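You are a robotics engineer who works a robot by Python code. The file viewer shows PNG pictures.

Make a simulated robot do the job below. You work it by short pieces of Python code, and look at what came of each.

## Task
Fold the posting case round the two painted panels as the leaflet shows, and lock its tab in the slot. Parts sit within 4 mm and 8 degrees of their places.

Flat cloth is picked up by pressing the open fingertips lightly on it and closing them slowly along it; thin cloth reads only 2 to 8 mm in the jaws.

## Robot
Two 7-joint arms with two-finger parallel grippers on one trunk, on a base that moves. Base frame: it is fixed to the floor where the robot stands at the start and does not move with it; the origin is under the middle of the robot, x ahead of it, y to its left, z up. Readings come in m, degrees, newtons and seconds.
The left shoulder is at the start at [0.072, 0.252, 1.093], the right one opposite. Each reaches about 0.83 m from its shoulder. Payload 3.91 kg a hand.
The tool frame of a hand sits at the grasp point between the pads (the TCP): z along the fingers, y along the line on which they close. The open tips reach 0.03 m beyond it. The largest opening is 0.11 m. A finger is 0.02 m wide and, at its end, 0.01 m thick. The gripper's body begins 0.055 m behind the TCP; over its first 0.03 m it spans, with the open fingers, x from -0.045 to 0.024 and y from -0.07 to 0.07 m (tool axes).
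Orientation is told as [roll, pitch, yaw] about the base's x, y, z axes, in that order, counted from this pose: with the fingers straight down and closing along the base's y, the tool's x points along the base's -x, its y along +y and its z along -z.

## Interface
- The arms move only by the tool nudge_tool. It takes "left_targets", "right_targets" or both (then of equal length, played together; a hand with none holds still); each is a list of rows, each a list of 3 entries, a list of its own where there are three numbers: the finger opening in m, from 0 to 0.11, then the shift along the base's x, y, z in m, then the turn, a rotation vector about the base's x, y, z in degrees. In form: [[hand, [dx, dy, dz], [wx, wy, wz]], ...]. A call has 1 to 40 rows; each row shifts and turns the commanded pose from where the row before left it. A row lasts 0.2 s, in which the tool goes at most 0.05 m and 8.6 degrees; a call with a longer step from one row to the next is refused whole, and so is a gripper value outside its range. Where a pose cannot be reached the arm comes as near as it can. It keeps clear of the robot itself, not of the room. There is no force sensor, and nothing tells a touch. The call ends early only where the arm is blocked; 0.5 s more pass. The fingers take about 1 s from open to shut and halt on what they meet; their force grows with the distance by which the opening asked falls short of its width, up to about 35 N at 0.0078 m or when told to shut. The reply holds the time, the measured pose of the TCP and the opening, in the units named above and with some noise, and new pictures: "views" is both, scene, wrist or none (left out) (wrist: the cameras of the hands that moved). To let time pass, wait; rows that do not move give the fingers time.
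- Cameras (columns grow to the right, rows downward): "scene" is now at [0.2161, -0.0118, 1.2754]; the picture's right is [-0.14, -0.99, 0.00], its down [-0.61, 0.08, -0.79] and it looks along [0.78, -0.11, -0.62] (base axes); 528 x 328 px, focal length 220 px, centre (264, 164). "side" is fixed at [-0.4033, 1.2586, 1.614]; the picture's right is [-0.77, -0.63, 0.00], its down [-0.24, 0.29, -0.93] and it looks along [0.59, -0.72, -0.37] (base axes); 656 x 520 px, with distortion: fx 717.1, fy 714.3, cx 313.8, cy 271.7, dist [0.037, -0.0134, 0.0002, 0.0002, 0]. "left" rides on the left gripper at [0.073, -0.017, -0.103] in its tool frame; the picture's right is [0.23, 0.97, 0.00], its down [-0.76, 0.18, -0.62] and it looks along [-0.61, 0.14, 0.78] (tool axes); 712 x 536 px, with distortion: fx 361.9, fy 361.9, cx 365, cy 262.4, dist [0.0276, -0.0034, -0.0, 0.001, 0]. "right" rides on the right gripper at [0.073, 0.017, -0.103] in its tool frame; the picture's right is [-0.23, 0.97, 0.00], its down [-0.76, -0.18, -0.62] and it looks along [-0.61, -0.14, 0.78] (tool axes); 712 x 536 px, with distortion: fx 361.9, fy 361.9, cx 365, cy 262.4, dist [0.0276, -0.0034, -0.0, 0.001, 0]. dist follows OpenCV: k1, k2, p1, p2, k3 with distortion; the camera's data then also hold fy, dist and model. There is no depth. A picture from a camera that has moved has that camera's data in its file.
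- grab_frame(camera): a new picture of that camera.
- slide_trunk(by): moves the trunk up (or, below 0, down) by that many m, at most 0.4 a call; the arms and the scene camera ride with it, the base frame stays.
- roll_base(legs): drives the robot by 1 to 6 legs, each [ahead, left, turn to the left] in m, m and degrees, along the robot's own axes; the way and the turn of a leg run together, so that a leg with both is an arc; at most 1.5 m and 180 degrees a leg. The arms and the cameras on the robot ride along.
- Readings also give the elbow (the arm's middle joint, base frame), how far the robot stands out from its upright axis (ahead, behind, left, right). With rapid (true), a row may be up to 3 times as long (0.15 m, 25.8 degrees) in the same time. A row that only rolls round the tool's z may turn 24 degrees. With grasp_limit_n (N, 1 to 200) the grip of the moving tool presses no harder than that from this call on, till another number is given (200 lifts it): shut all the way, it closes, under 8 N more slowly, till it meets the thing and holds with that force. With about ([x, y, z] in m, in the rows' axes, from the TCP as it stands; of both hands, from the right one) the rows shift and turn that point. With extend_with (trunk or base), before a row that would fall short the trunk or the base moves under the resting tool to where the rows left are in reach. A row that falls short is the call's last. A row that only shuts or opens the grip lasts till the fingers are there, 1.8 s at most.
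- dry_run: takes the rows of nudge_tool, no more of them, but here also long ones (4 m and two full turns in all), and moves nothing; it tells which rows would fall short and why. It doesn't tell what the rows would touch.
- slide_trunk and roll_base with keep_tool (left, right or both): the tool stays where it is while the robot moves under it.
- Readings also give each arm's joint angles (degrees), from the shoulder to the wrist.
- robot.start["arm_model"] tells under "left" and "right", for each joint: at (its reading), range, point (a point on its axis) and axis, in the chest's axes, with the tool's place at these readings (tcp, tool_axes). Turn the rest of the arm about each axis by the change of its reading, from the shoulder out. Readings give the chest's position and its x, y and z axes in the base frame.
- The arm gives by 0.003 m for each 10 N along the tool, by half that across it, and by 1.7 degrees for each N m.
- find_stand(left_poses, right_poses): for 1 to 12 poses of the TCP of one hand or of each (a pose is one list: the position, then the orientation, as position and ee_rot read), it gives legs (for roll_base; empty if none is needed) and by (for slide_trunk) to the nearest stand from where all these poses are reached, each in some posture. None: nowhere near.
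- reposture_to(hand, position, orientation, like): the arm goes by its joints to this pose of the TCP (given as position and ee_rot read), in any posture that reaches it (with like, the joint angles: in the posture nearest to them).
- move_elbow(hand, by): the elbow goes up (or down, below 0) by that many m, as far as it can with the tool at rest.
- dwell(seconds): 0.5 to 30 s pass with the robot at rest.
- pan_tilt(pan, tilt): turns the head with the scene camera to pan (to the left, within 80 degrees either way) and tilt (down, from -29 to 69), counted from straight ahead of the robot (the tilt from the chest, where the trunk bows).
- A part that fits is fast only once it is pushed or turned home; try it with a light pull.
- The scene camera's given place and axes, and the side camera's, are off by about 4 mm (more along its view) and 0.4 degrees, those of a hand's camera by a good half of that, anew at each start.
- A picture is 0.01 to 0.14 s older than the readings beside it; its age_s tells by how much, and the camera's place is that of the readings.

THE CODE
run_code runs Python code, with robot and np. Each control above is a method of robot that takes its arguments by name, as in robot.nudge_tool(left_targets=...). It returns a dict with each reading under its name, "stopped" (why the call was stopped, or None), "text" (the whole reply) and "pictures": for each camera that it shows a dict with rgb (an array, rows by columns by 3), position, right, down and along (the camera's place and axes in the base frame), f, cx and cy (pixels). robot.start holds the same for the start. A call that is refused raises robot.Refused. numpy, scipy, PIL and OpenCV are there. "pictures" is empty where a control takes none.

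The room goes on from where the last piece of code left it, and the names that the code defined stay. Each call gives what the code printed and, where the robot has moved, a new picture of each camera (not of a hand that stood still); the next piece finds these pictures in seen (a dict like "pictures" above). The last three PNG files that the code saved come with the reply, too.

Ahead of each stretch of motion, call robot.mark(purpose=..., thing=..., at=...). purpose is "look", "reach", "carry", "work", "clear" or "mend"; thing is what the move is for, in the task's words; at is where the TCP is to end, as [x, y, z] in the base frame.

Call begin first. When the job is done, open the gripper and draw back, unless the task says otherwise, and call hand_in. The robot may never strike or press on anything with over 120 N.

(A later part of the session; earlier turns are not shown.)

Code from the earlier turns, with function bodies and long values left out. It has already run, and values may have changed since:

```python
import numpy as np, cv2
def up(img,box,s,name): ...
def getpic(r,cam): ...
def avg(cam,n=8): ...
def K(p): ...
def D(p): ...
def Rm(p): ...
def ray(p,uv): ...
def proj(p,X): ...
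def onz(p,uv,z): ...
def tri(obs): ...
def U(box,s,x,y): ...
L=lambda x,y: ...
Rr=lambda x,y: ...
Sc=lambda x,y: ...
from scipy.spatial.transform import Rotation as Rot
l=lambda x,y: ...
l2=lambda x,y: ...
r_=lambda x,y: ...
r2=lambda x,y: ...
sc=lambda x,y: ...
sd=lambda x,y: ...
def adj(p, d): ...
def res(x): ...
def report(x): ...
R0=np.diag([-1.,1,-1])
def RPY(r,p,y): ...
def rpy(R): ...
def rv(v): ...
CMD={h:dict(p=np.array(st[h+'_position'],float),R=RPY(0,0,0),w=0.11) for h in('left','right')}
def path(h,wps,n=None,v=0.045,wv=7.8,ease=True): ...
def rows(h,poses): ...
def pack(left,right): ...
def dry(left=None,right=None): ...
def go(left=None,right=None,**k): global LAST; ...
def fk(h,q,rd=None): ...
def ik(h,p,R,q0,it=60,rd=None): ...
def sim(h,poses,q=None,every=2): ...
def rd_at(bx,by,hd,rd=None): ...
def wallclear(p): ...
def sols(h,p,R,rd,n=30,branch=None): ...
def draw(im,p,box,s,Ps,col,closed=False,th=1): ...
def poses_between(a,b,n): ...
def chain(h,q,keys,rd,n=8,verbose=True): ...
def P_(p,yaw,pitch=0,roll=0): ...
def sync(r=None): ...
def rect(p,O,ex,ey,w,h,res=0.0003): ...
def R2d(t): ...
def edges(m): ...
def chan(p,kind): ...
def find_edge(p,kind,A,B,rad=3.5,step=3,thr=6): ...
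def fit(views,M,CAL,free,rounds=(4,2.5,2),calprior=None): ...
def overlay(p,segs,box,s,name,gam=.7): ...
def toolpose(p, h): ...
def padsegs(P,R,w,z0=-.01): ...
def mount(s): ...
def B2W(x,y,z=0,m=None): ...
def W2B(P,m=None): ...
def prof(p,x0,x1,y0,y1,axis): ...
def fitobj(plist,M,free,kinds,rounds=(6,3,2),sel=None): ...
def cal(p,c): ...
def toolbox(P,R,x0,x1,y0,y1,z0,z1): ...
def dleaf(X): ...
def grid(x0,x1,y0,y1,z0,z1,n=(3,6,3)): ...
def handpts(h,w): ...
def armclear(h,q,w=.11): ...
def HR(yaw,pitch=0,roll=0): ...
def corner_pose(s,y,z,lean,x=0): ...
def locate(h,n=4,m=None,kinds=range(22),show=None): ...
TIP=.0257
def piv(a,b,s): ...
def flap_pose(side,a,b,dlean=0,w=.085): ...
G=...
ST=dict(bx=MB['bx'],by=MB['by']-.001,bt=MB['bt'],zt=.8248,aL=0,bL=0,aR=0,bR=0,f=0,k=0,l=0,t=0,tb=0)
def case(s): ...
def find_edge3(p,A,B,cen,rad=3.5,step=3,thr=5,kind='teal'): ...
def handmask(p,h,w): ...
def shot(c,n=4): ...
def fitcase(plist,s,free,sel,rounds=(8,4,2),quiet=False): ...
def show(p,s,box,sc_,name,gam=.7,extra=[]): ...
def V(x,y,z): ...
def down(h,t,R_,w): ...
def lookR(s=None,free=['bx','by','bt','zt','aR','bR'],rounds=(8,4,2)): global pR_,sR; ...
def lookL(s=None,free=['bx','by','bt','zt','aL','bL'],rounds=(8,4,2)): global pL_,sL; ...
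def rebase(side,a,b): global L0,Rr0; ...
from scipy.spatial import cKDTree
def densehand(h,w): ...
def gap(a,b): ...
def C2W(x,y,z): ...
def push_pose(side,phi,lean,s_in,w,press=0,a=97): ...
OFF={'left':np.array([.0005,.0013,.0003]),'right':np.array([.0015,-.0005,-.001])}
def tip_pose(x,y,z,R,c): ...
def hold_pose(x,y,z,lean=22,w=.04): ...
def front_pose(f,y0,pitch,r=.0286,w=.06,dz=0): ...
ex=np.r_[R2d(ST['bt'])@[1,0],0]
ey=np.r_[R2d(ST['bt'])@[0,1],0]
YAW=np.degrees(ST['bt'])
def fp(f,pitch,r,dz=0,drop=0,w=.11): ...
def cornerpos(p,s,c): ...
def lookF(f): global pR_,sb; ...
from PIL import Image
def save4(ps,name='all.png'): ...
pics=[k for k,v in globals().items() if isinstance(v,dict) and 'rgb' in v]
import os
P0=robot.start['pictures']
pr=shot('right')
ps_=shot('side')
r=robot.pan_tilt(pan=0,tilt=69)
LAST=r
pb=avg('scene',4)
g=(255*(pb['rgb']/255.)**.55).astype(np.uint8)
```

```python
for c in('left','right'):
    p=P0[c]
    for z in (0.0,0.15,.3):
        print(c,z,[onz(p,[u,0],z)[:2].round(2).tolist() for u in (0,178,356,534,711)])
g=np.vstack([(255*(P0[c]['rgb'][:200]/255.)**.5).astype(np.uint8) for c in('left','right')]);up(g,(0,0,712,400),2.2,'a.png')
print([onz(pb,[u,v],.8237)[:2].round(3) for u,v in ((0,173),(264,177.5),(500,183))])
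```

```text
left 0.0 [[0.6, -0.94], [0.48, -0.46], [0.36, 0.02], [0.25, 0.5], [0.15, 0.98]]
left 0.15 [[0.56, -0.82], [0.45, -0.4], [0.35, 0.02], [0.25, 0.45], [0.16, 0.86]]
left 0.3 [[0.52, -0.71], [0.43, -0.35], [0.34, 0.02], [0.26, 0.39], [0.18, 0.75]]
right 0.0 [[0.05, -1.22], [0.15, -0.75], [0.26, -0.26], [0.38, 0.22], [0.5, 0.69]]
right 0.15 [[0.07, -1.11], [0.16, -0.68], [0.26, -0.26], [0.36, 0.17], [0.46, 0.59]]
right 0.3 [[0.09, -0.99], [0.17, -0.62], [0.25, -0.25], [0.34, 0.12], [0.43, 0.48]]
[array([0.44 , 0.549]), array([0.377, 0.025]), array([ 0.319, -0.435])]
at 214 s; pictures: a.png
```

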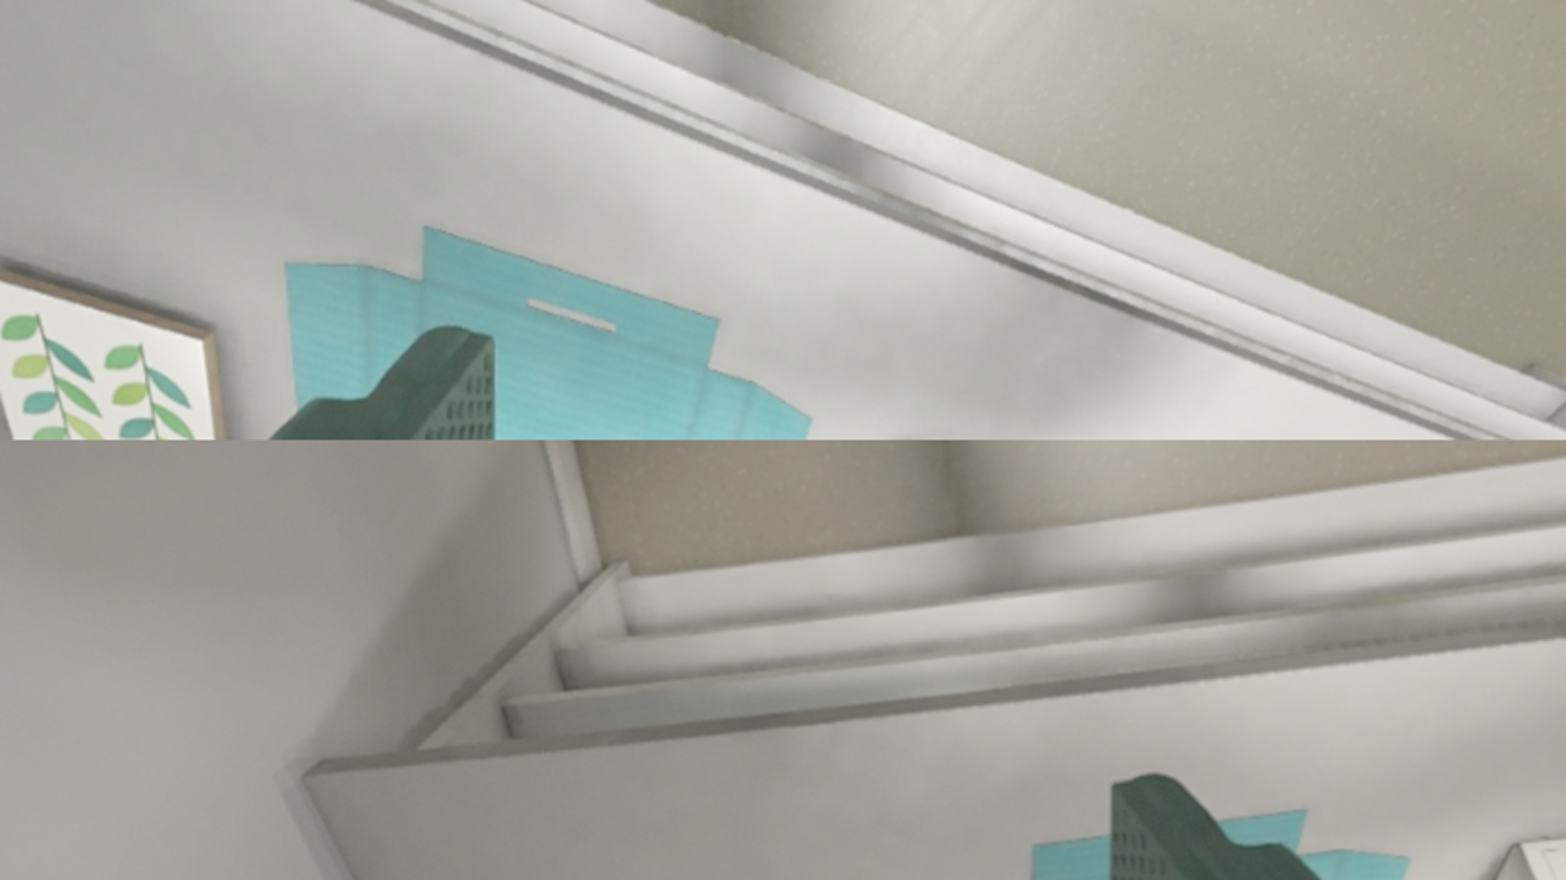

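```python
ST0=dict(ST);print(YAW,ST0)
def shifted(dx):
    s=dict(ST0);v=V(-dx,0,0);s['bx']+=v[0];s['by']+=v[1];return s
ST=shifted(.072)
def P_(x,y,z,R,c,w): return (tip_pose(x,y,z,R,c),R,w)
Lkey=dict(
 pinch=P_(-.0665,0,.017,HR(90,-24,-8),[0,0,TIP],.02),
 mid=P_(-.045,.06,.085,HR(45,-35,-5),[0,0,TIP],.04),
 pre=P_(-.036,.10,.05,HR(0,-45,0),[.01,.02,TIP],.04),
 hold=P_(-.036,.0476,.026,HR(0,-45,0),[.01,.0476,TIP],.095),
 out=P_(-.11,.0476,.06,HR(0,-45,0),[.01,.0476,TIP],.095),
 corner=P_(-.06,.0776,.013,rv([0,0,-45])@HR(0,-35,0),[-.01,0,TIP],0))
q=LAST['left_joint angles']
for k,(p,R,w) in Lkey.items():
    q,e=ik('left',p,R,q,it=150);pts=fk('left',q)[2];print('L',k,p.round(3),q.round(0),round(e,4),'elbow',pts[3].round(3),'wrist',pts[5].round(3),armclear('left',q,w))
Rkey=dict(
 mid=P_(-.04,-.13,.09,HR(140,-5,15),[0,0,TIP],.05),
 pre=P_(.022,-.10,.045,HR(90,0,20),[-.01,0,TIP],.02),
 flat=P_(.022,-.048,.027,HR(90,0,25),[.01,0,TIP],.02),
 tab=P_(.235,0,0,HR(90,4,0),[0,0,TIP],.017),
 tab2=P_(.226,0,.006,HR(90,-35,0),[0,0,TIP],.017),
 lift=P_(.11,0,.155,HR(90,-55,0),[0,0,TIP],0),
 behind=P_(.20,-.04,.08,HR(90,0,0),[0,0,TIP],0),
 over=P_(.07,-.05,.125,HR(90,8,0),[0,0,TIP],0),
 down=P_(-.015,-.05,.076,HR(90,8,0),[0,0,TIP],0),
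 shut=P_(-.05,-.01,.031,HR(90,0,0),[0,0,TIP],.05),
 tuck=P_(-.044,-.01,.022,HR(90,-27,0),[0,0,TIP],.042))
q=LAST['right_joint angles']
for k,(p,R,w) in Rkey.items():
    q,e=ik('right',p,R,q,it=150);pts=fk('right',q)[2];print('R',k,p.round(3),q.round(0),round(e,4),'elbow',pts[3].round(3),'wrist',pts[5].round(3),'gap to left hold',round(gap(Lkey['hold'],(p,R,w)),3))
ST=dict(ST0)
```

```text
-4.68 {'bx': 0.5419, 'by': -0.0675, 'bt': np.float64(-0.08168140899333462), 'zt': 0.8252, 'aL': 56.5, 'bL': 50, 'aR': 52.9, 'bR': 39.4, 'f': 63.8, 'k': 0, 'l': 0, 't': 0, 'tb': 0}
L pinch [ 0.394 -0.052  0.865] [ 144.   -9. -116.  122. -109.   64.   50.] 0.0001 elbow [0.449 0.193 1.217] wrist [ 0.319 -0.022  1.037] (np.float64(0.197), np.float64(0.167), np.float64(0.178))
L mid [0.416 0.005 0.931] [ 161.   -4. -117.  133. -108.   64.    9.] 0.0 elbow [0.407 0.224 1.303] wrist [0.308 0.027 1.086] (np.float64(0.155), np.float64(0.24), np.float64(0.264))
L pre [0.43  0.022 0.9  ] [ 166.  -17. -126.  134. -116.   64.  -23.] 0.0001 elbow [0.373 0.158 1.307] wrist [0.296 0.033 1.035] (np.float64(0.113), np.float64(0.244), np.float64(0.287))
L hold [ 0.423 -0.058  0.876] [ 145.  -19. -118.  118. -116.   81.  -36.] 0.0 elbow [0.426 0.141 1.214] wrist [ 0.289 -0.047  1.011] (np.float64(0.155), np.float64(0.185), np.float64(0.191))
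L out [ 0.349 -0.052  0.91 ] [ 149.  -23. -107.  125. -108.   90.  -29.] 0.0 elbow [0.403 0.12  1.23 ] wrist [ 0.216 -0.041  1.045] (np.float64(0.199), np.float64(0.224), np.float64(0.218))
L corner [0.402 0.038 0.854] [ 149.    6. -134.  142. -151.   51.  -60.] 0.0 elbow [0.458 0.284 1.239] wrist [0.331 0.121 1.009] (np.float64(0.106), np.float64(0.173), np.float64(0.192))
R mid [ 0.417 -0.194  0.94 ] [114.  65. -78. 136. -86.  81. 111.] 0.0 elbow [ 0.242 -0.506  1.086] wrist [ 0.396 -0.242  1.123] gap to left hold 0.051
R pre [ 0.482 -0.181  0.891] [109.  57. -82. 120. -86.  75. 150.] 0.0 elbow [ 0.281 -0.484  1.061] wrist [ 0.477 -0.246  1.069] gap to left hold 0.046
R flat [ 0.488 -0.113  0.88 ] [107.  49. -82. 119. -89.  69. 157.] 0.0001 elbow [ 0.318 -0.455  1.045] wrist [ 0.481 -0.193  1.052] gap to left hold 0.019
R tab [ 0.706 -0.081  0.851] [115.   1. -91.  36. -90.  89. 125.] 0.0 elbow [ 0.439 -0.209  1.066] wrist [ 0.719 -0.082  1.04 ] gap to left hold 0.199
R tab2 [ 0.681 -0.079  0.852] [ 117.   22. -101.   91. -128.   68.  170.] 0.0 elbow [ 0.415 -0.327  1.075] wrist [ 0.572 -0.07   1.008] gap to left hold 0.122
R lift [ 0.559 -0.069  0.995] [ 103.   26.  -71.  129. -154.  107.  170.] 0.0002 elbow [ 0.393 -0.351  1.011] wrist [ 0.404 -0.056  1.104] gap to left hold 0.047
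R behind [ 0.666 -0.118  0.931] [ 108.   15.  -62.   67. -111.  107.  135.] 0.0 elbow [ 0.424 -0.29   1.04 ] wrist [ 0.666 -0.118  1.121] gap to left hold 0.187
R over [ 0.539 -0.117  0.976] [112.  28. -68.  97. -87. 112. 159.] 0.0002 elbow [ 0.399 -0.36   1.065] wrist [ 0.566 -0.12   1.164] gap to left hold 0.111
R down [ 0.455 -0.111  0.927] [105.  34. -69. 117. -88. 108. 172.] 0.0001 elbow [ 0.374 -0.39   1.03 ] wrist [ 0.481 -0.113  1.115] gap to left hold 0.017
R shut [ 0.419 -0.068  0.882] [ 166.    6. -142.  127.  -61.   34.  172.] 0.0 elbow [ 0.353 -0.241  1.318] wrist [ 0.419 -0.068  1.072] gap to left hold 0.001
R tuck [ 0.414 -0.067  0.87 ] [ 166.    2. -147.  122.  -71.   28.  172.] 0.1159 elbow [ 0.356 -0.223  1.317] wrist [ 0.445 -0.073  1.062] gap to left hold 0.0
at 214 s; pictures: none, as the robot has not moved
```

```python
def HR2(yaw,pitch=0,roll=0): return rv([0,0,YAW])@rv([0,pitch,0])@rv([roll,0,0])@rv([0,0,yaw])@R0
def wallpose(s,y,f,roll,w,off=0):
    a=np.radians(f);R=HR2(90,-(90-f),roll);n=.0006+off
    return (tip_pose(-.0587-s*np.cos(a)-n*np.sin(a),y,s*np.sin(a)-n*np.cos(a),R,[0,0,TIP])+OFF['left'],R,w)
ST=dict(ST0)
c=CMD['left']
wl=[(c['p']+V(-.002,.002,.018),c['R'],.02),P_(-.03,.025,.052,HR2(90,-10,-25),[0,0,TIP],.014),wallpose(.046,.025,63.8,-25,.011)]
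S1=shifted(.072)
def Pw(x,y,z,R,c,w,S=None): return (B2W(x,y,z,S or ST)-R@np.array(c),R,w)
wr=[Pw(-.065,-.125,.085,HR(212,-10,4),[0,0,TIP],.09),Pw(.04,-.125,.105,HR(245,-4,4),[0,0,TIP],.055),Pw(.232,0,.055,HR(270,0,0),[0,0,TIP],.02,S1)]
pr=path('right',wr,n=13);pl=[(c['p'],c['R'],c['w'])]*3+path('left',wl,n=10)
print([round(gap(a,b),3) for a,b in zip(pl,pr)])
ql=sim('left',pl,every=3);qr=sim('right',pr,every=2)
dry(pl,pr)
# pull
pin=wallpose(.019,.025,63.8,-25,0)
for d in (0,.036,.072):
    q,e=ik('left',pin[0]+V(-d,0,0),pin[1],ql,it=100);ql=q;pts=fk('left',q)[2];print(q.round(0),e,pts[3].round(3),pts[5].round(3))
```

```text
[np.float64(0.043), np.float64(0.055), np.float64(0.059), np.float64(0.047), np.float64(0.04), np.float64(0.048), np.float64(0.057), np.float64(0.071), np.float64(0.082), np.float64(0.104), np.float64(0.111), np.float64(0.132), np.float64(0.143)]
0 [ 0.571 -0.052  0.871] [ 127.   11. -108.   86.  -75.   53.  -19.] e0.0000 elbow [0.489 0.305 1.126]
3 [ 0.57  -0.051  0.884] [ 128.   12. -107.   87.  -74.   54.  -19.] e0.0002 elbow [0.489 0.307 1.133]
6 [ 0.519 -0.031  0.9  ] [ 136.   17. -112.  108.  -89.   45.    0.] e0.0000 elbow [0.479 0.341 1.173]
9 [ 0.477 -0.025  0.897] [ 139.   16. -115.  122. -114.   46.   25.] e0.0000 elbow [0.475 0.336 1.191]
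12 [ 0.456 -0.023  0.887] [ 137.   14. -116.  128. -130.   54.   37.] e0.0000 elbow [0.479 0.323 1.181]
0 [ 0.452 -0.143  0.905] [ 119.   46.  -90.  135. -106.   89.   69.] e0.0000 elbow [ 0.338 -0.442  1.09 ]
2 [ 0.463 -0.188  0.936] [122.  55. -87. 130. -94.  86.  42.] e0.0001 elbow [ 0.295 -0.476  1.105]
4 [ 0.498 -0.194  0.949] [123.  52. -86. 121. -90.  88.  22.] e0.0000 elbow [ 0.308 -0.467  1.11 ]
6 [ 0.552 -0.197  0.955] [124.  46. -86. 107. -88.  89.  -0.] e0.0000 elbow [ 0.336 -0.443  1.113]
8 [ 0.605 -0.183  0.95 ] [123.  37. -87.  91. -88.  91. -19.] e0.0000 elbow [ 0.372 -0.403  1.113]
10 [ 0.665 -0.125  0.926] [122.  20. -89.  70. -89.  90. -35.] e0.0001 elbow [ 0.419 -0.319  1.105]
12 [ 0.701 -0.081  0.906] [120.   7. -90.  49. -90.  90. -48.] e0.0000 elbow [ 0.438 -0.242  1.096]
every row is in reach
[ 134.   14. -118.  125. -134.   52.   37.] 6.348671137350307e-06 [0.484 0.321 1.162] [0.398 0.062 1.018]
[ 133.   12. -117.  131. -136.   58.   42.] 1.5050897507687375e-05 [0.485 0.312 1.157] [0.363 0.065 1.018]
[ 132.    9. -116.  136. -138.   64.   48.] 1.6227115584454706e-05 [0.486 0.296 1.151] [0.327 0.068 1.018]
at 214 s; pictures: scene, side
```

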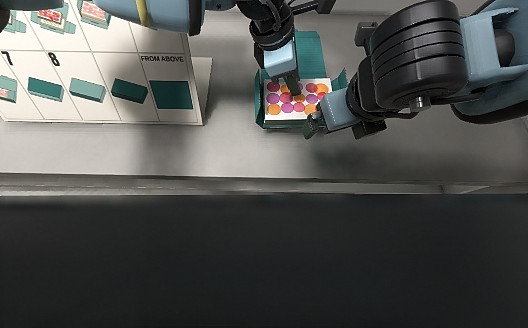

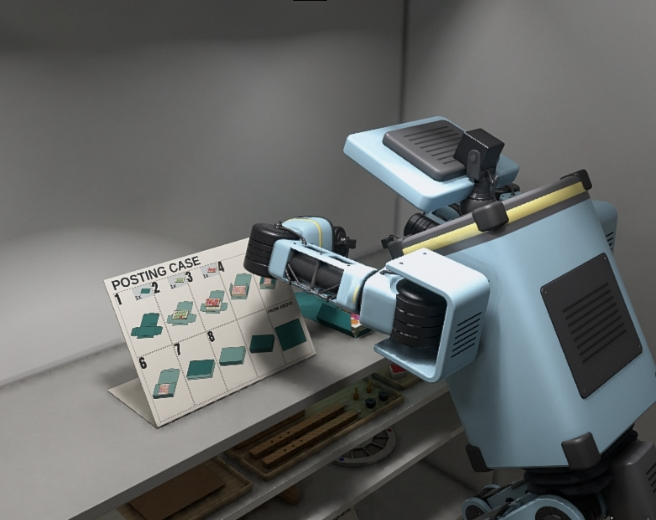

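```python
wr=[Pw(-.058,-.088,.08,HR(207,-9,0),[0,0,TIP],.10),Pw(.045,-.108,.10,HR(243,-2,0),[0,0,TIP],.06),Pw(.232,0,.055,HR(270,0,0),[0,0,TIP],.02,S1)]
pr=path('right',wr,n=13);pl=[(c['p'],c['R'],c['w'])]*4+path('left',wl,n=9)
print([float(round(gap(a,b),3)) for a,b in zip(pl,pr)])
qr=sim('right',pr,every=2)
def casepts(s,step=.004,skip=()):
    out=[]
    for k,v in case(s).items():
        if k=='slot' or k in skip: continue
        a,b,c_,d=v[:4];n1=int(np.linalg.norm(b-a)/step)+2;n2=int(max(np.linalg.norm(d-a),np.linalg.norm(c_-b))/step)+2
        for u in np.linspace(0,1,n1):
            p=a+(b-a)*u;q=d+(c_-d)*u;out.append(np.linspace(p,q,n2))
    if 'panel' not in skip: out.append(np.array([B2W(x,y,.0237,s) for x in np.arange(-.0505,.055,step) for y in np.arange(-.074,.0741,step)]))
    return np.vstack(out)
def fingerpts(w,n=(6,4,14)):
    return np.vstack([grid(-.01,.01,k*w/2,k*(w/2+.0105),0,TIP,n) for k in(1,-1)]+[grid(-.011,.011,k*w/2,k*(w/2+.017),-.055,0,(6,5,14)) for k in(1,-1)])
def cgap(h,pose,T): return T.query(np.vstack([fingerpts(pose[2]),densehand(h,pose[2])[:-198]])@pose[1].T+pose[0])[0].min()
T=cKDTree(casepts(ST))
print('R',[float(round(cgap('right',a,T),3)) for a in pr]);print('L',[float(round(cgap('left',a,T),3)) for a in pl])
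```

```text
[0.036, 0.024, 0.015, 0.014, 0.01, 0.015, 0.025, 0.045, 0.063, 0.09, 0.105, 0.131, 0.143]
0 [ 0.456 -0.132  0.906] [ 119.   43.  -90.  133. -105.   90.   71.] e0.0000 elbow [ 0.35  -0.43   1.091]
2 [ 0.48  -0.154  0.934] [122.  45. -88. 125. -94.  91.  48.] e0.0000 elbow [ 0.34  -0.44   1.108]
4 [ 0.514 -0.169  0.945] [123.  44. -87. 116. -91.  91.  27.] e0.0000 elbow [ 0.343 -0.437  1.112]
6 [ 0.556 -0.178  0.95 ] [124.  41. -87. 104. -89.  93.   5.] e0.0000 elbow [ 0.357 -0.421  1.114]
8 [ 0.604 -0.17   0.947] [123.  34. -88.  90. -89.  93. -15.] e0.0000 elbow [ 0.383 -0.388  1.113]
10 [ 0.664 -0.12   0.924] [121.  19. -89.  69. -90.  92. -34.] e0.0001 elbow [ 0.421 -0.313  1.103]
12 [ 0.701 -0.081  0.906] [120.   7. -89.  49. -91.  90. -48.] e0.0000 elbow [ 0.438 -0.242  1.095]
R [0.026, 0.038, 0.044, 0.041, 0.032, 0.033, 0.035, 0.037, 0.033, 0.035, 0.067, 0.061, 0.055]
L [0.001, 0.001, 0.001, 0.001, 0.009, 0.017, 0.02, 0.021, 0.021, 0.016, 0.015, 0.014, 0.014]
at 214 s; pictures: none, as the robot has not moved
```

```python
wr=[Pw(-.058,-.097,.08,HR(207,-9,0),[0,0,TIP],.10),Pw(.045,-.118,.10,HR(241,-2,0),[0,0,TIP],.06),Pw(.232,0,.06,HR(270,0,0),[0,0,TIP],.02,S1)]
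pr=path('right',wr,n=13);pl=[(c['p'],c['R'],c['w'])]*4+path('left',wl,n=9)
print([float(round(gap(a,b),3)) for a,b in zip(pl,pr)])
robot.mark(purpose='look',thing='posting case',at=[float(a) for a in CMD['right']['p']])
LAST=robot.pan_tilt(pan=-8,tilt=48)
robot.mark(purpose='reach',thing='front wall and tab of the posting case',at=[float(a) for a in wl[-1][0]])
go(pl,pr)
pL_=shot('left');pR_=shot('right')
sL=fitcase([pL_],dict(ST),['bx','by','bt','zt','f'],dict(front=[0,1,2],wallR=[0,1,2],flapR=[0,1,2]),rounds=(8,4,2))
print(cornerpos(pL_,sL,[0,0,TIP]),W2B(wl[-1][0]-OFF['left']+wl[-1][1]@[0,0,TIP],ST)*1000)
show(pL_,sL,(100,0,612,400),2.4,'a.png',.6)
show(pR_,ST,(100,0,712,400),2.2,'b.png',.6)
```

```text
[0.036, 0.029, 0.023, 0.022, 0.019, 0.026, 0.034, 0.054, 0.071, 0.096, 0.109, 0.131, 0.143]
left [0.456, -0.0252, 0.8868] [-28.4, 22.4, 73.7] w 0.0112 err mm [ 0.2 -2.1 -0.6] deg [-0.1  0.1 -0. ] elbow [0.4827, 0.32, 1.1758] q [136.5, 13.7, -115.1, 127.7, -130.0, 54.3, 36.8]
right [0.7003, -0.0781, 0.9093] [0.1, -0.2, -94.7] w 0.0341 err mm [-1.1  2.5 -1.6] deg [-0.2 -0.1 -0. ] elbow [0.44, -0.2394, 1.0938] q [119.8, 6.4, -88.5, 49.7, -91.3, 91.0, -47.8]
t 219.5 stopped None out [0.707, 0.304, 0.381, 0.328] chest [0.1164, 0.0527, 1.1071]
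n [70] rms 0.08 {'bx': 541.7, 'by': -67.5, 'bt': -4.4, 'zt': 825.1, 'f': 63.6}
[-78.   24.5  40.7] [-79.5476  25.      41.009 ]
at 220 s; pictures: scene, right, left, side, a.png, b.png
```

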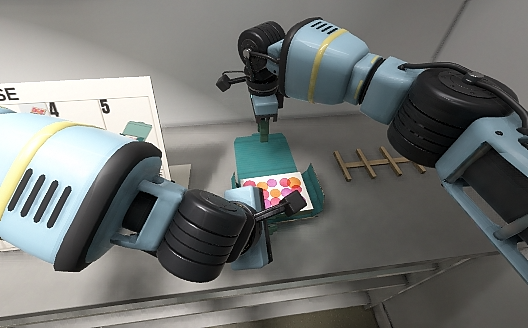

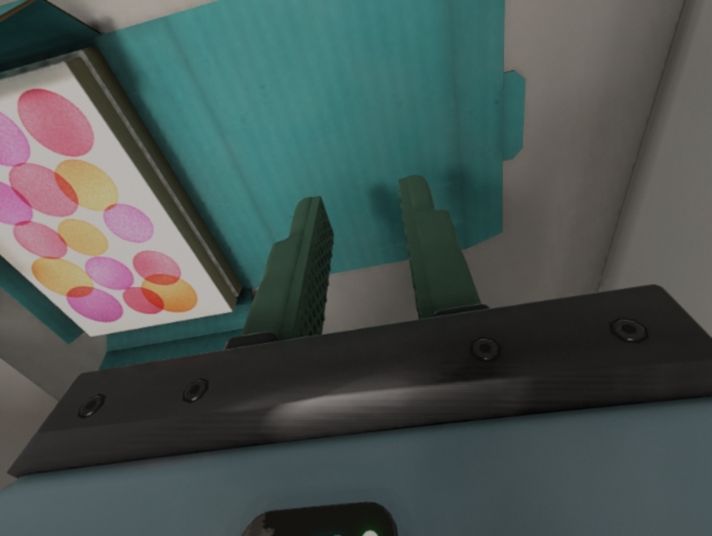

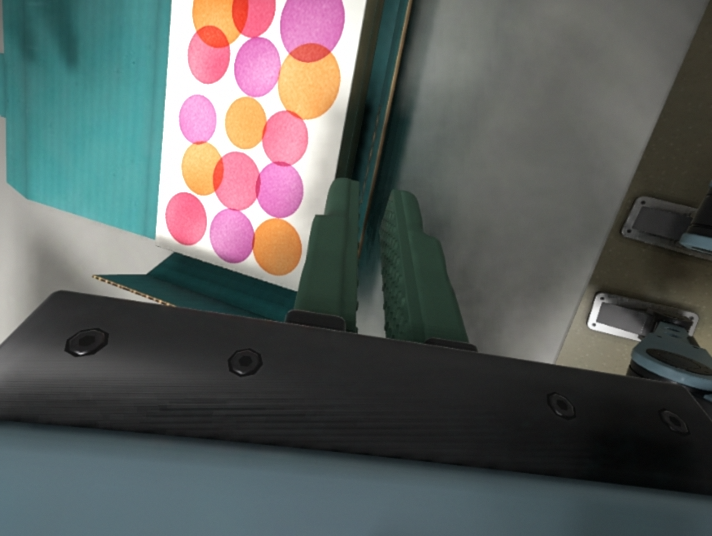

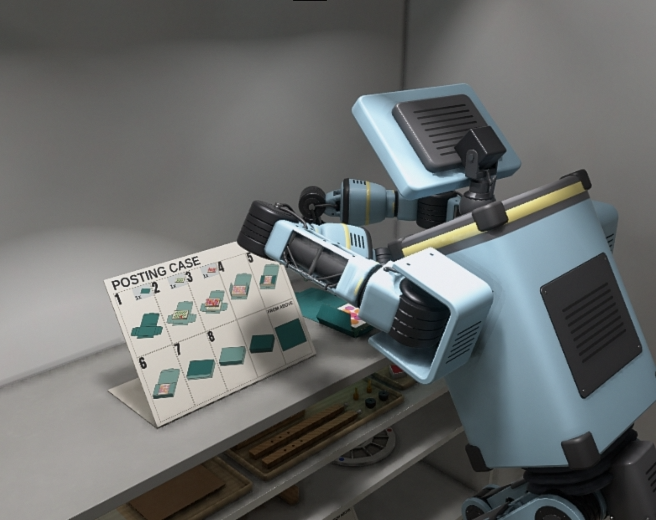

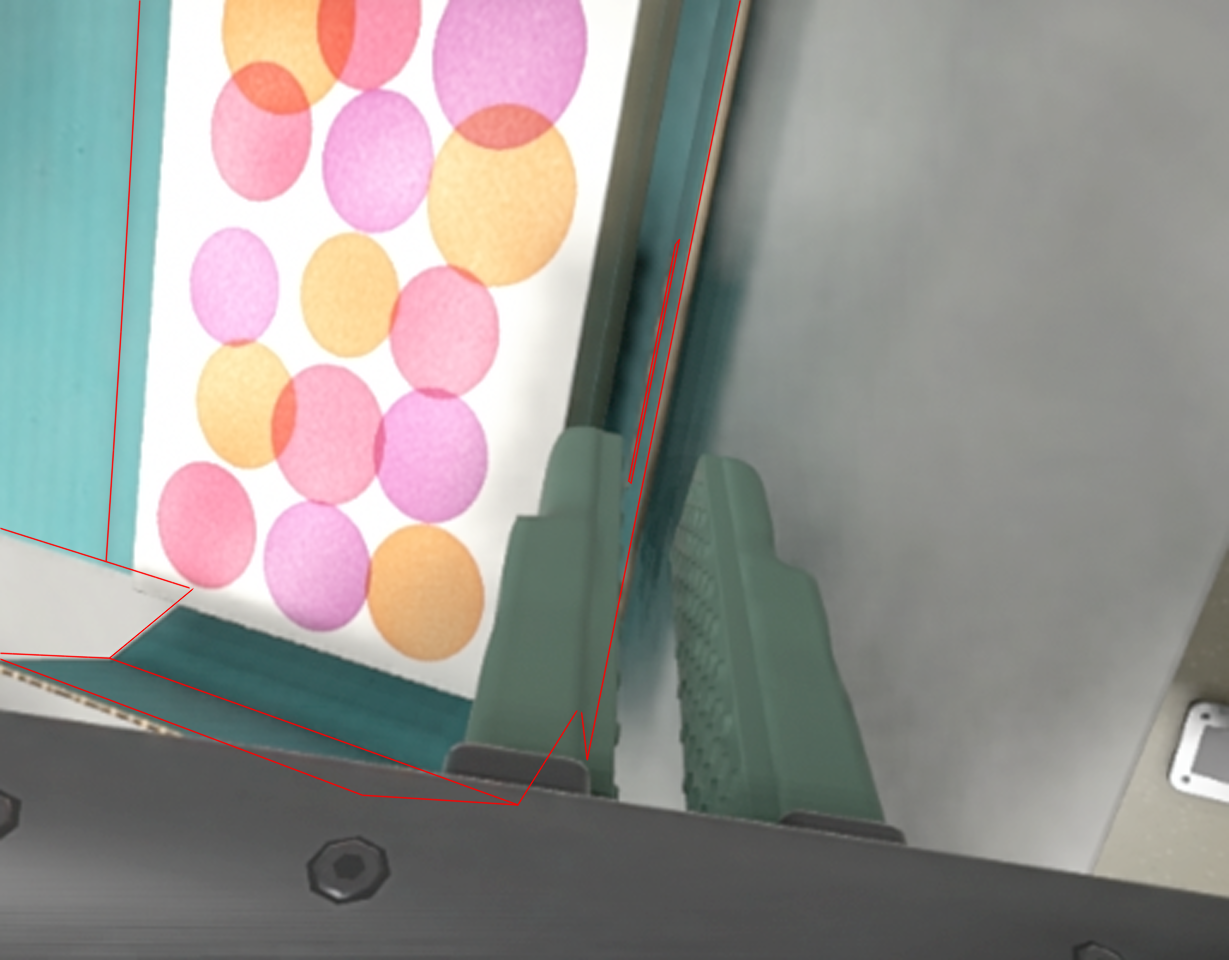

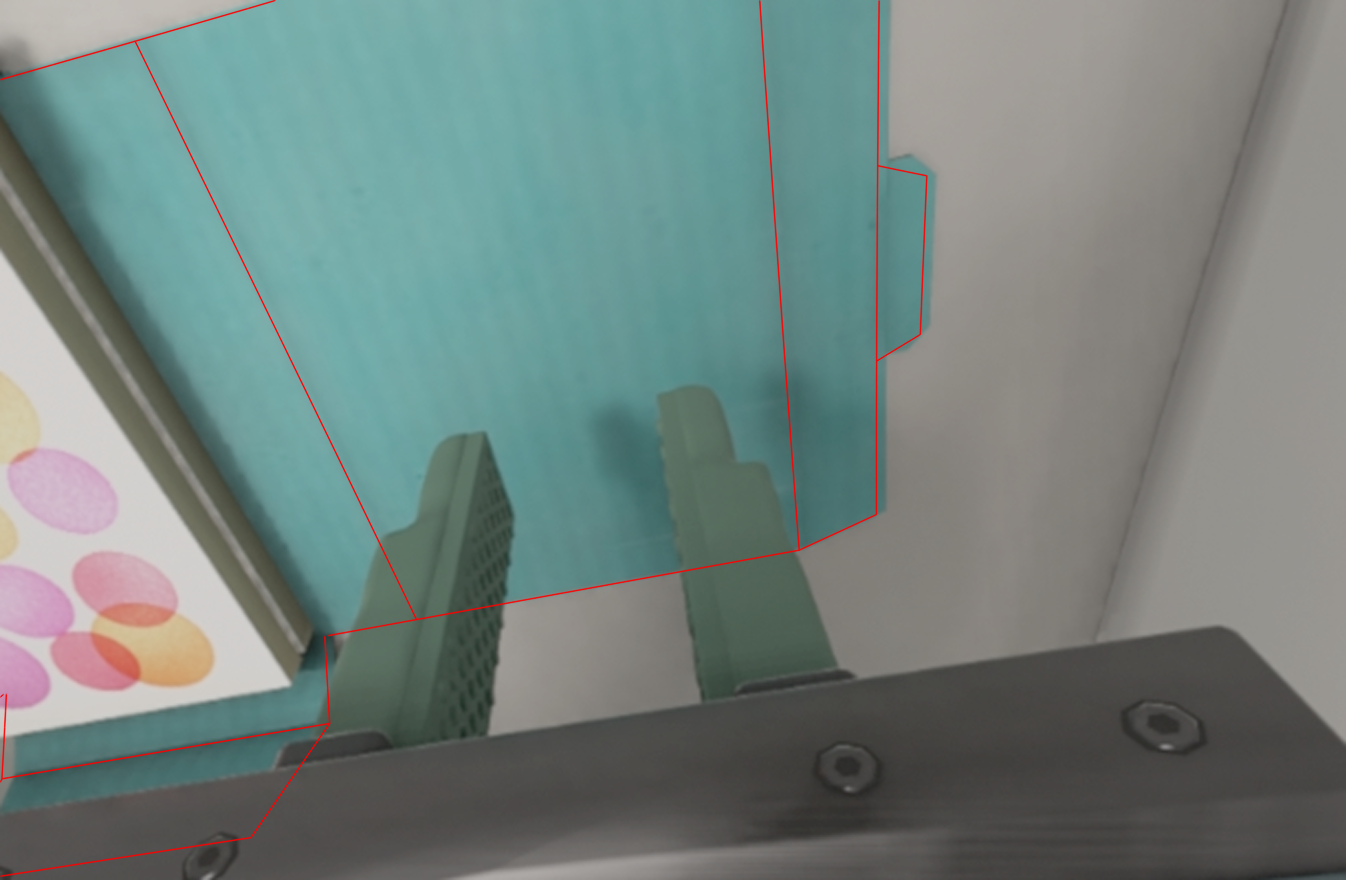

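```python
cor=V(-.0013,0,0)
a=wallpose(.0195,.025,63.8,-25,.011);a=(a[0]+cor,a[1],a[2])
robot.mark(purpose='reach',thing='front wall of the posting case',at=[float(x) for x in a[0]])
go(path('left',[a],n=3)+[(a[0],a[1],0.0)],None,grasp_limit_n=20)
pL_=shot('left')
sL=fitcase([pL_],dict(sL),['bx','f'],dict(front=[0,1,2]),rounds=(6,3,2))
print(cornerpos(pL_,sL,[0,0,TIP]),LAST['right_width'])
show(pL_,sL,(150,0,562,360),2.6,'a.png',.6)
```

```text
left [0.4651, -0.0262, 0.8628] [-28.7, 22.4, 73.9] w 0.0004 err mm [-1.1 -2.2 -0.8] deg [-0.2 -0.1  0.3] elbow [0.4845, 0.321, 1.1598] q [134.8, 13.3, -117.2, 125.6, -133.2, 53.2, 37.4]
t 221.7 stopped None out [0.707, 0.305, 0.378, 0.331] chest [0.1162, 0.0521, 1.1007]
n [56] rms 0.08 {'bx': 542.0, 'f': 63.8}
[-68.2  23.3  17.3] 0.0204
at 222 s; pictures: scene, right, left, side, a.png
```

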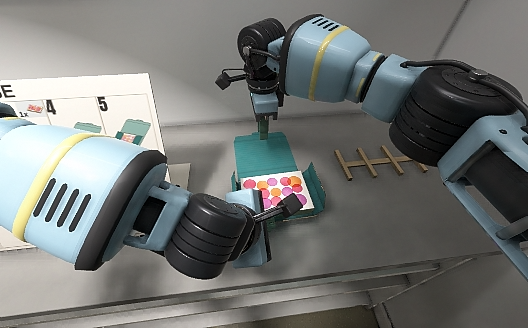

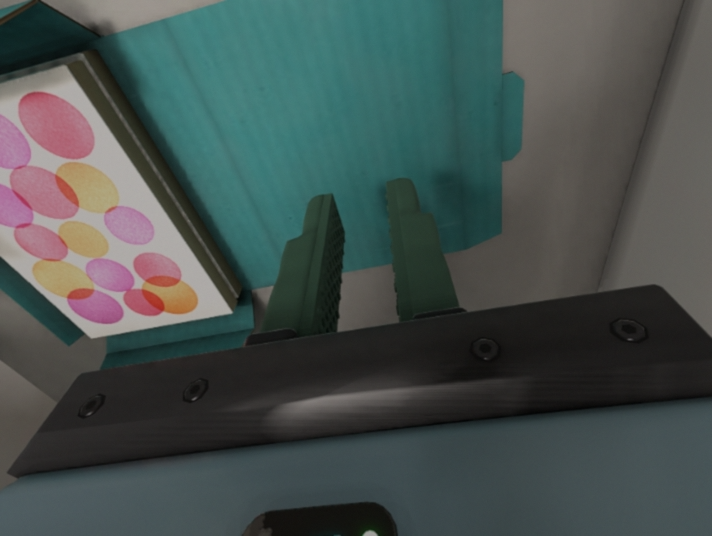

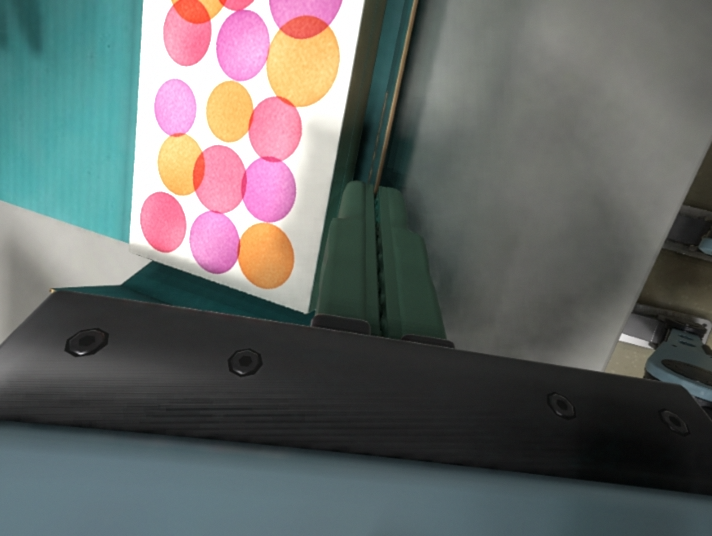

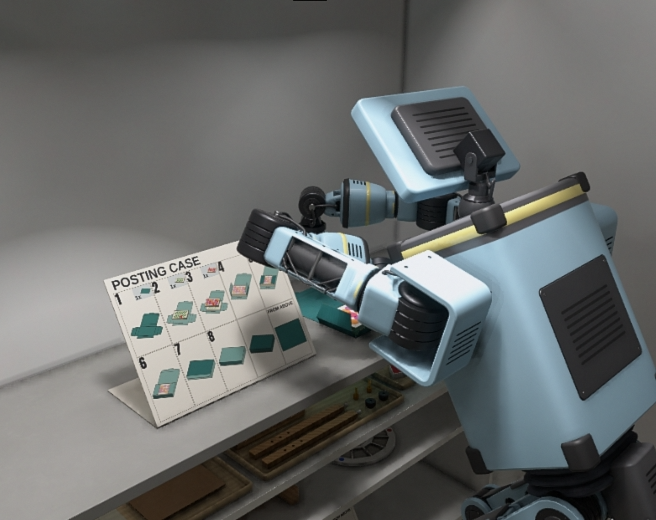

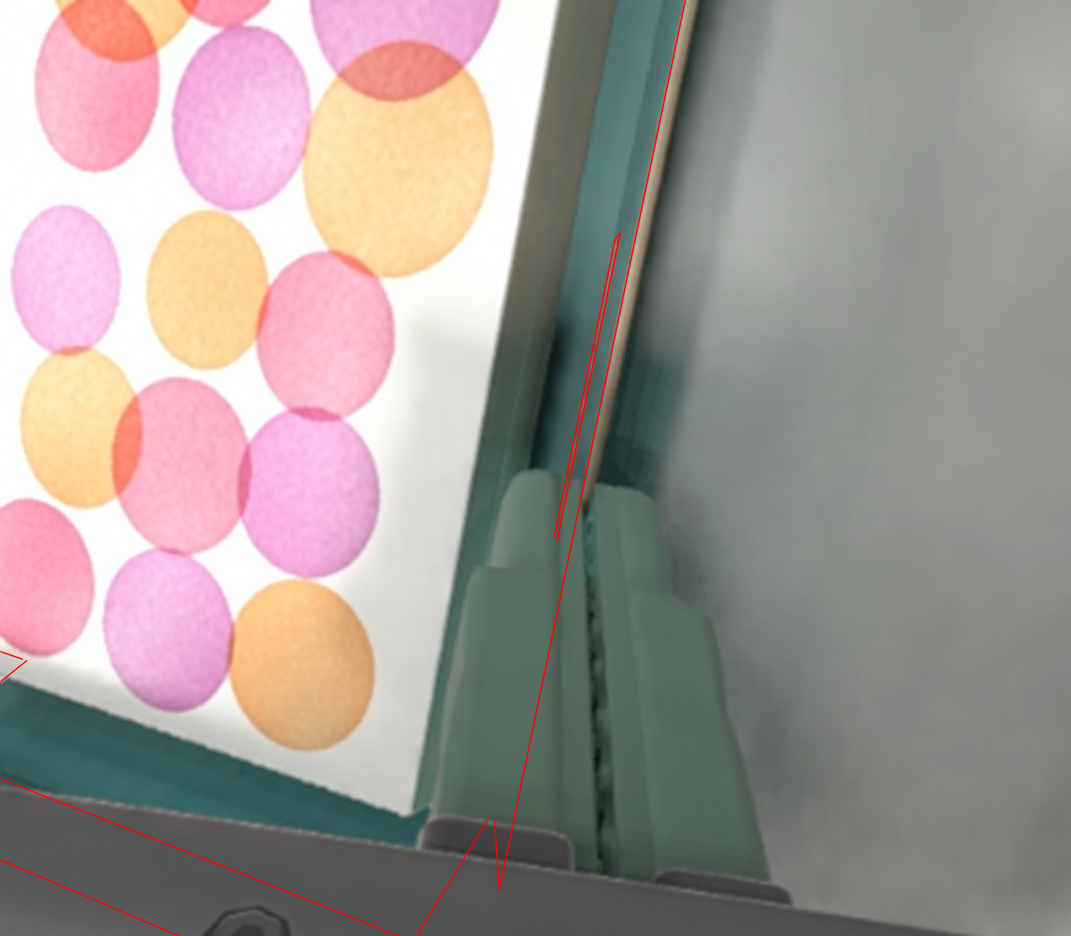

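```python
c=CMD['left'];PIN0=(c['p'].copy(),c['R'].copy(),0.0)
a=(c['p']+V(-.072,0,.0008),c['R'],0.0)
robot.mark(purpose='carry',thing='posting case',at=[float(x) for x in a[0]])
go(path('left',[a],n=7),None)
pL_=shot('left');pR_=shot('right')
sR=fitcase([pR_],dict(S1),['bx','by','bt','zt'],dict(lid=[0,2],tuck=[0,1,2],back=[0,2]),rounds=(12,6,3))
show(pR_,sR,(200,0,560,300),3.6,'a.png',.6)
print(cornerpos(pR_,sR,[0,0,TIP]))
```

```text
left [0.3943, -0.0196, 0.8639] [-28.7, 22.4, 73.9] w 0.0004 err mm [-0.1 -1.5 -0.5] deg [-0.2 -0.1  0.3] elbow [0.4856, 0.292, 1.1482] q [131.8, 9.2, -115.3, 135.7, -138.4, 64.9, 48.5]
t 223.6 stopped None out [0.706, 0.304, 0.358, 0.33] chest [0.1143, 0.0529, 1.1071]
n [157] rms 0.11 {'bx': 472.9, 'by': -60.4, 'bt': -4.3, 'zt': 825.5}
[230.   -2.4  58.8]
at 224 s; pictures: scene, left, side, a.png
```

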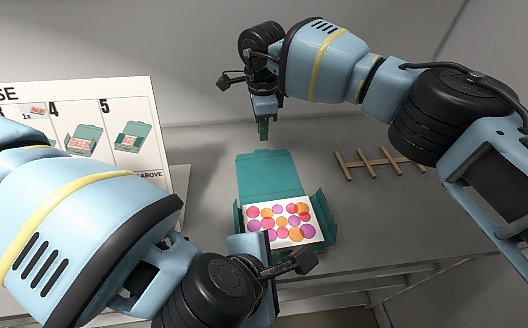

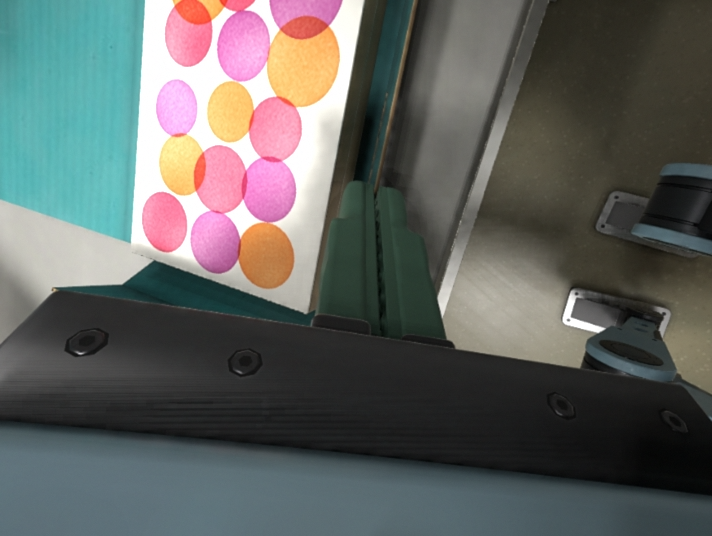

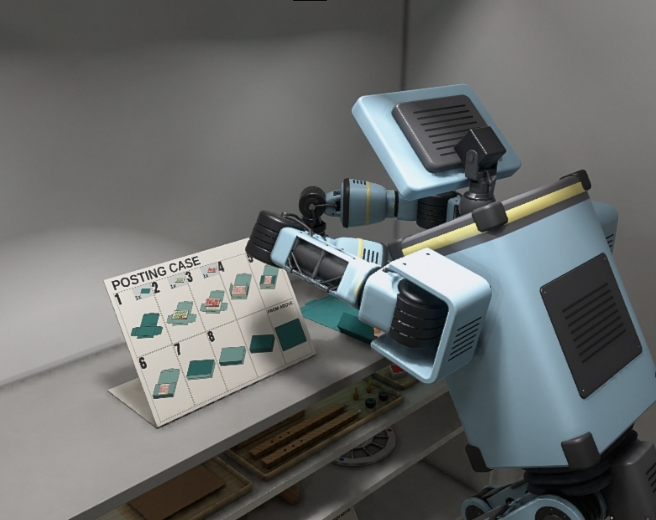

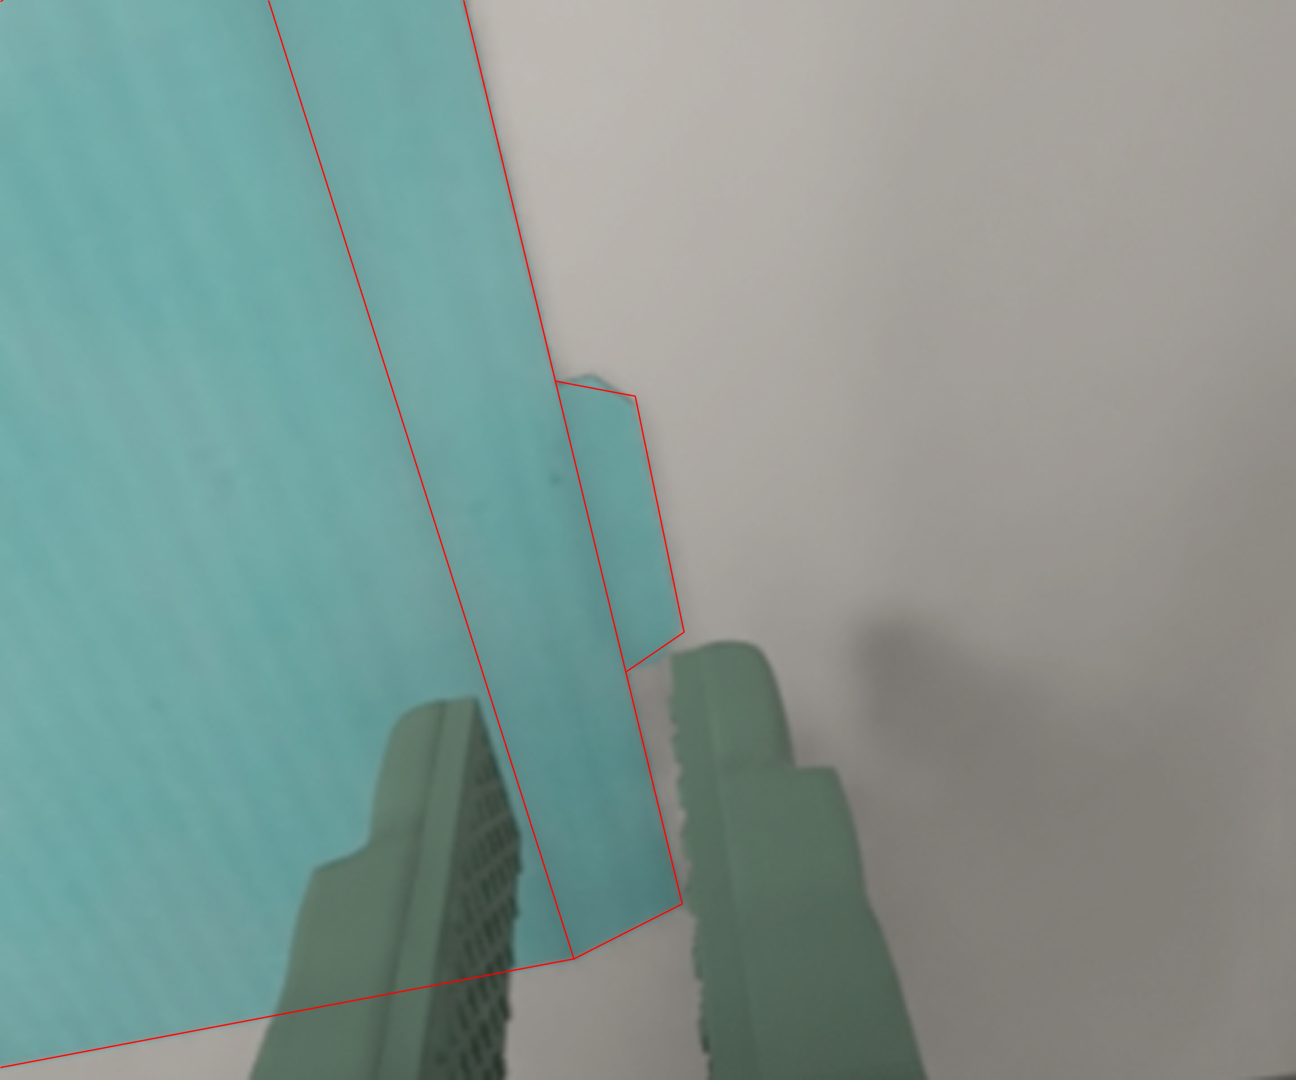

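```python
pR_=shot('right',8)
def rect(p,s,x0,x1,y0,y1,z=0,res=.0002):
    xs=np.arange(x0,x1,res);ys=np.arange(y1,y0,-res);X,Y=np.meshgrid(xs,ys)
    q=np.c_[X.ravel(),Y.ravel()]@R2d(s['bt']).T+[s['bx'],s['by']]
    uv=proj(p,np.c_[q,np.full(len(q),s['zt']+z)]).astype(np.float32)
    return cv2.remap(p['rgb'].astype(np.float32),uv[:,0].reshape(X.shape),uv[:,1].reshape(X.shape),cv2.INTER_CUBIC),xs,ys
im,xs,ys=rect(pR_,sR,.05,.26,-.09,.09)
Image.fromarray(np.clip((im-40)*1.8,0,255).astype(np.uint8)).save('a.png')
import matplotlib
```

```text
Traceback (most recent call last):
  File "code84", line 9, in <module>
    import matplotlib
ModuleNotFoundError: No module named 'matplotlib'
at 224 s; pictures: a.png
```

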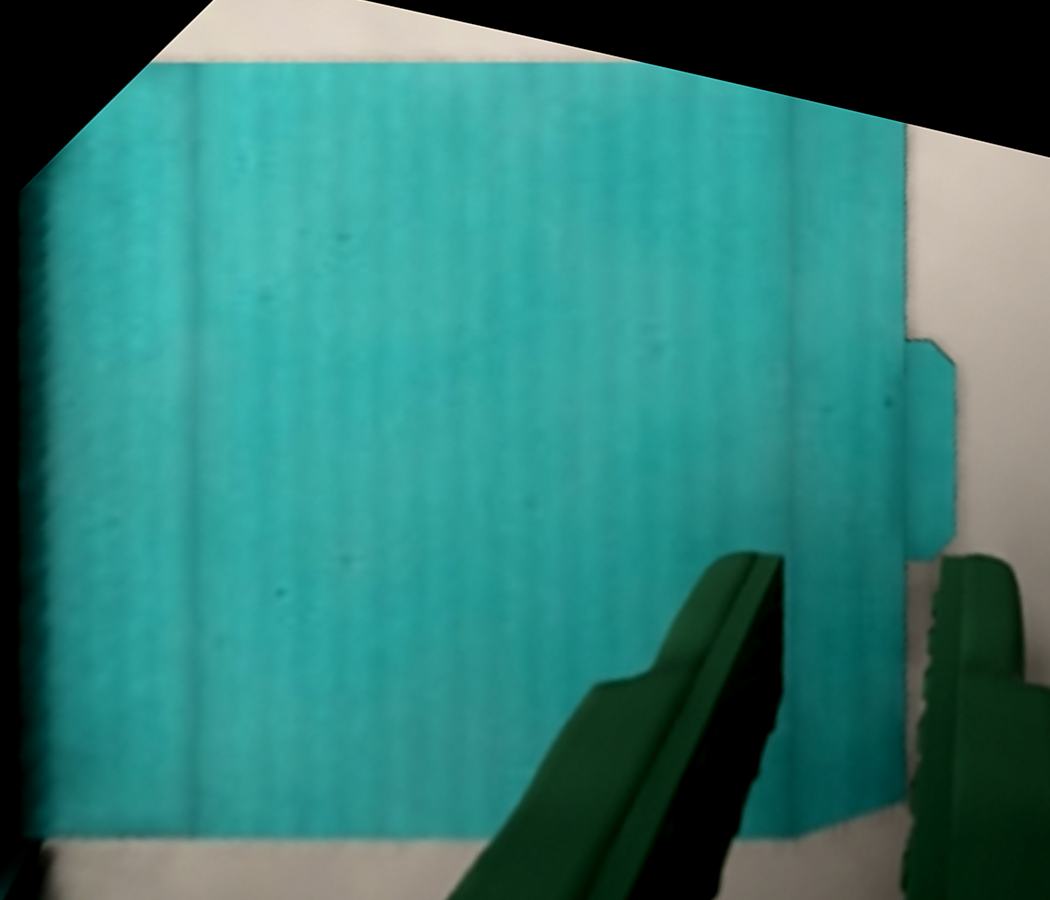

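```python
G.update(lid=.1196,tuck=.0227,tab=.0102)
ST=dict(sR);YAW=float(np.degrees(ST['bt']))
OFr=CMD['right']['p']-pR_['tcp'][0];dR=CMD['right']['R']@pR_['tcp'][1].T
print(OFr*1000,np.degrees(Rot.from_matrix(dR).as_rotvec()))
R=HR(270,0,0);print('tool y in case',R[:,1]@ex, 'tool x',R[:,0]@ey)
def farpose(x,z,al,w,wc=None,y=0):
    R=HR(270,-al,0);sg=np.sign(R[:,1]@ex)
    return (tip_pose(x,y,z,R,[0,sg*w/2,TIP])+OFr,R,w if wc is None else wc)
a=farpose(.2445,.004,-3.7,.0205,.02)
ps_=path('right',[a],n=5);sim('right',ps_,every=4)
robot.mark(purpose='reach',thing='tab of the posting case',at=[float(x) for x in a[0]])
go(None,ps_,grasp_limit_n=8)
def lookT(tb,free=('bx','by','zt'),sel=None,rounds=(8,4,2),box=(250,90,490,300)):
    global pR_,sR
    pR_=shot('right');sR=fitcase([pR_],dict(sR,tb=tb),list(free),sel or dict(lid=[0,2],tuck=[0,1,2]),rounds=rounds)
    w=LAST['right_width'];sg=np.sign(pR_['tcp'][1][:,1]@ex)
    print('far edge',cornerpos(pR_,sR,[0,sg*w/2,TIP]),'near edge',cornerpos(pR_,sR,[0,-sg*w/2,TIP]),'alpha',round(float(np.degrees(np.arcsin(pR_['tcp'][1][:,2]@ex))),1),'w',w)
    show(pR_,sR,box,5,'a.png',.5);up((255*(pR_['rgb']/255.)**.5).astype(np.uint8),box,5,'b.png')
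lookT(0)
```

```text
[-0.6183 -0.4364  0.868 ] [0.1274 0.3207 0.0216]
tool y in case 0.9999808698381443 tool x 0.9999808698381443
0 [ 0.702 -0.08   0.903] [119.   6. -89.  48. -91.  91. -49.] e0.0000 elbow [ 0.438 -0.237  1.092]
4 [ 0.708 -0.079  0.857] [115.   1. -90.  36. -91.  89. -56.] e0.0001 elbow [ 0.439 -0.207  1.068]
right [0.7074, -0.079, 0.8575] [-3.7, 0.2, -94.4] w 0.0204 err mm [-0.2 -0.4  0.8] deg [ 0.2 -0.  -0.1] elbow [0.4422, -0.211, 1.067] q [115.2, 1.1, -89.4, 37.5, -91.1, 89.5, -54.9]
t 225.4 stopped None out [0.722, 0.304, 0.358, 0.31] chest [0.1142, 0.053, 1.1074]
n [162] rms 0.12 {'bx': 472.4, 'by': -60.7, 'zt': 825.7}
far edge [243.9  -0.5   5.2] near edge [223.5  -0.5   6.5] alpha -3.7 w 0.0204
at 225 s; pictures: scene, right, side, a.png, b.png
```

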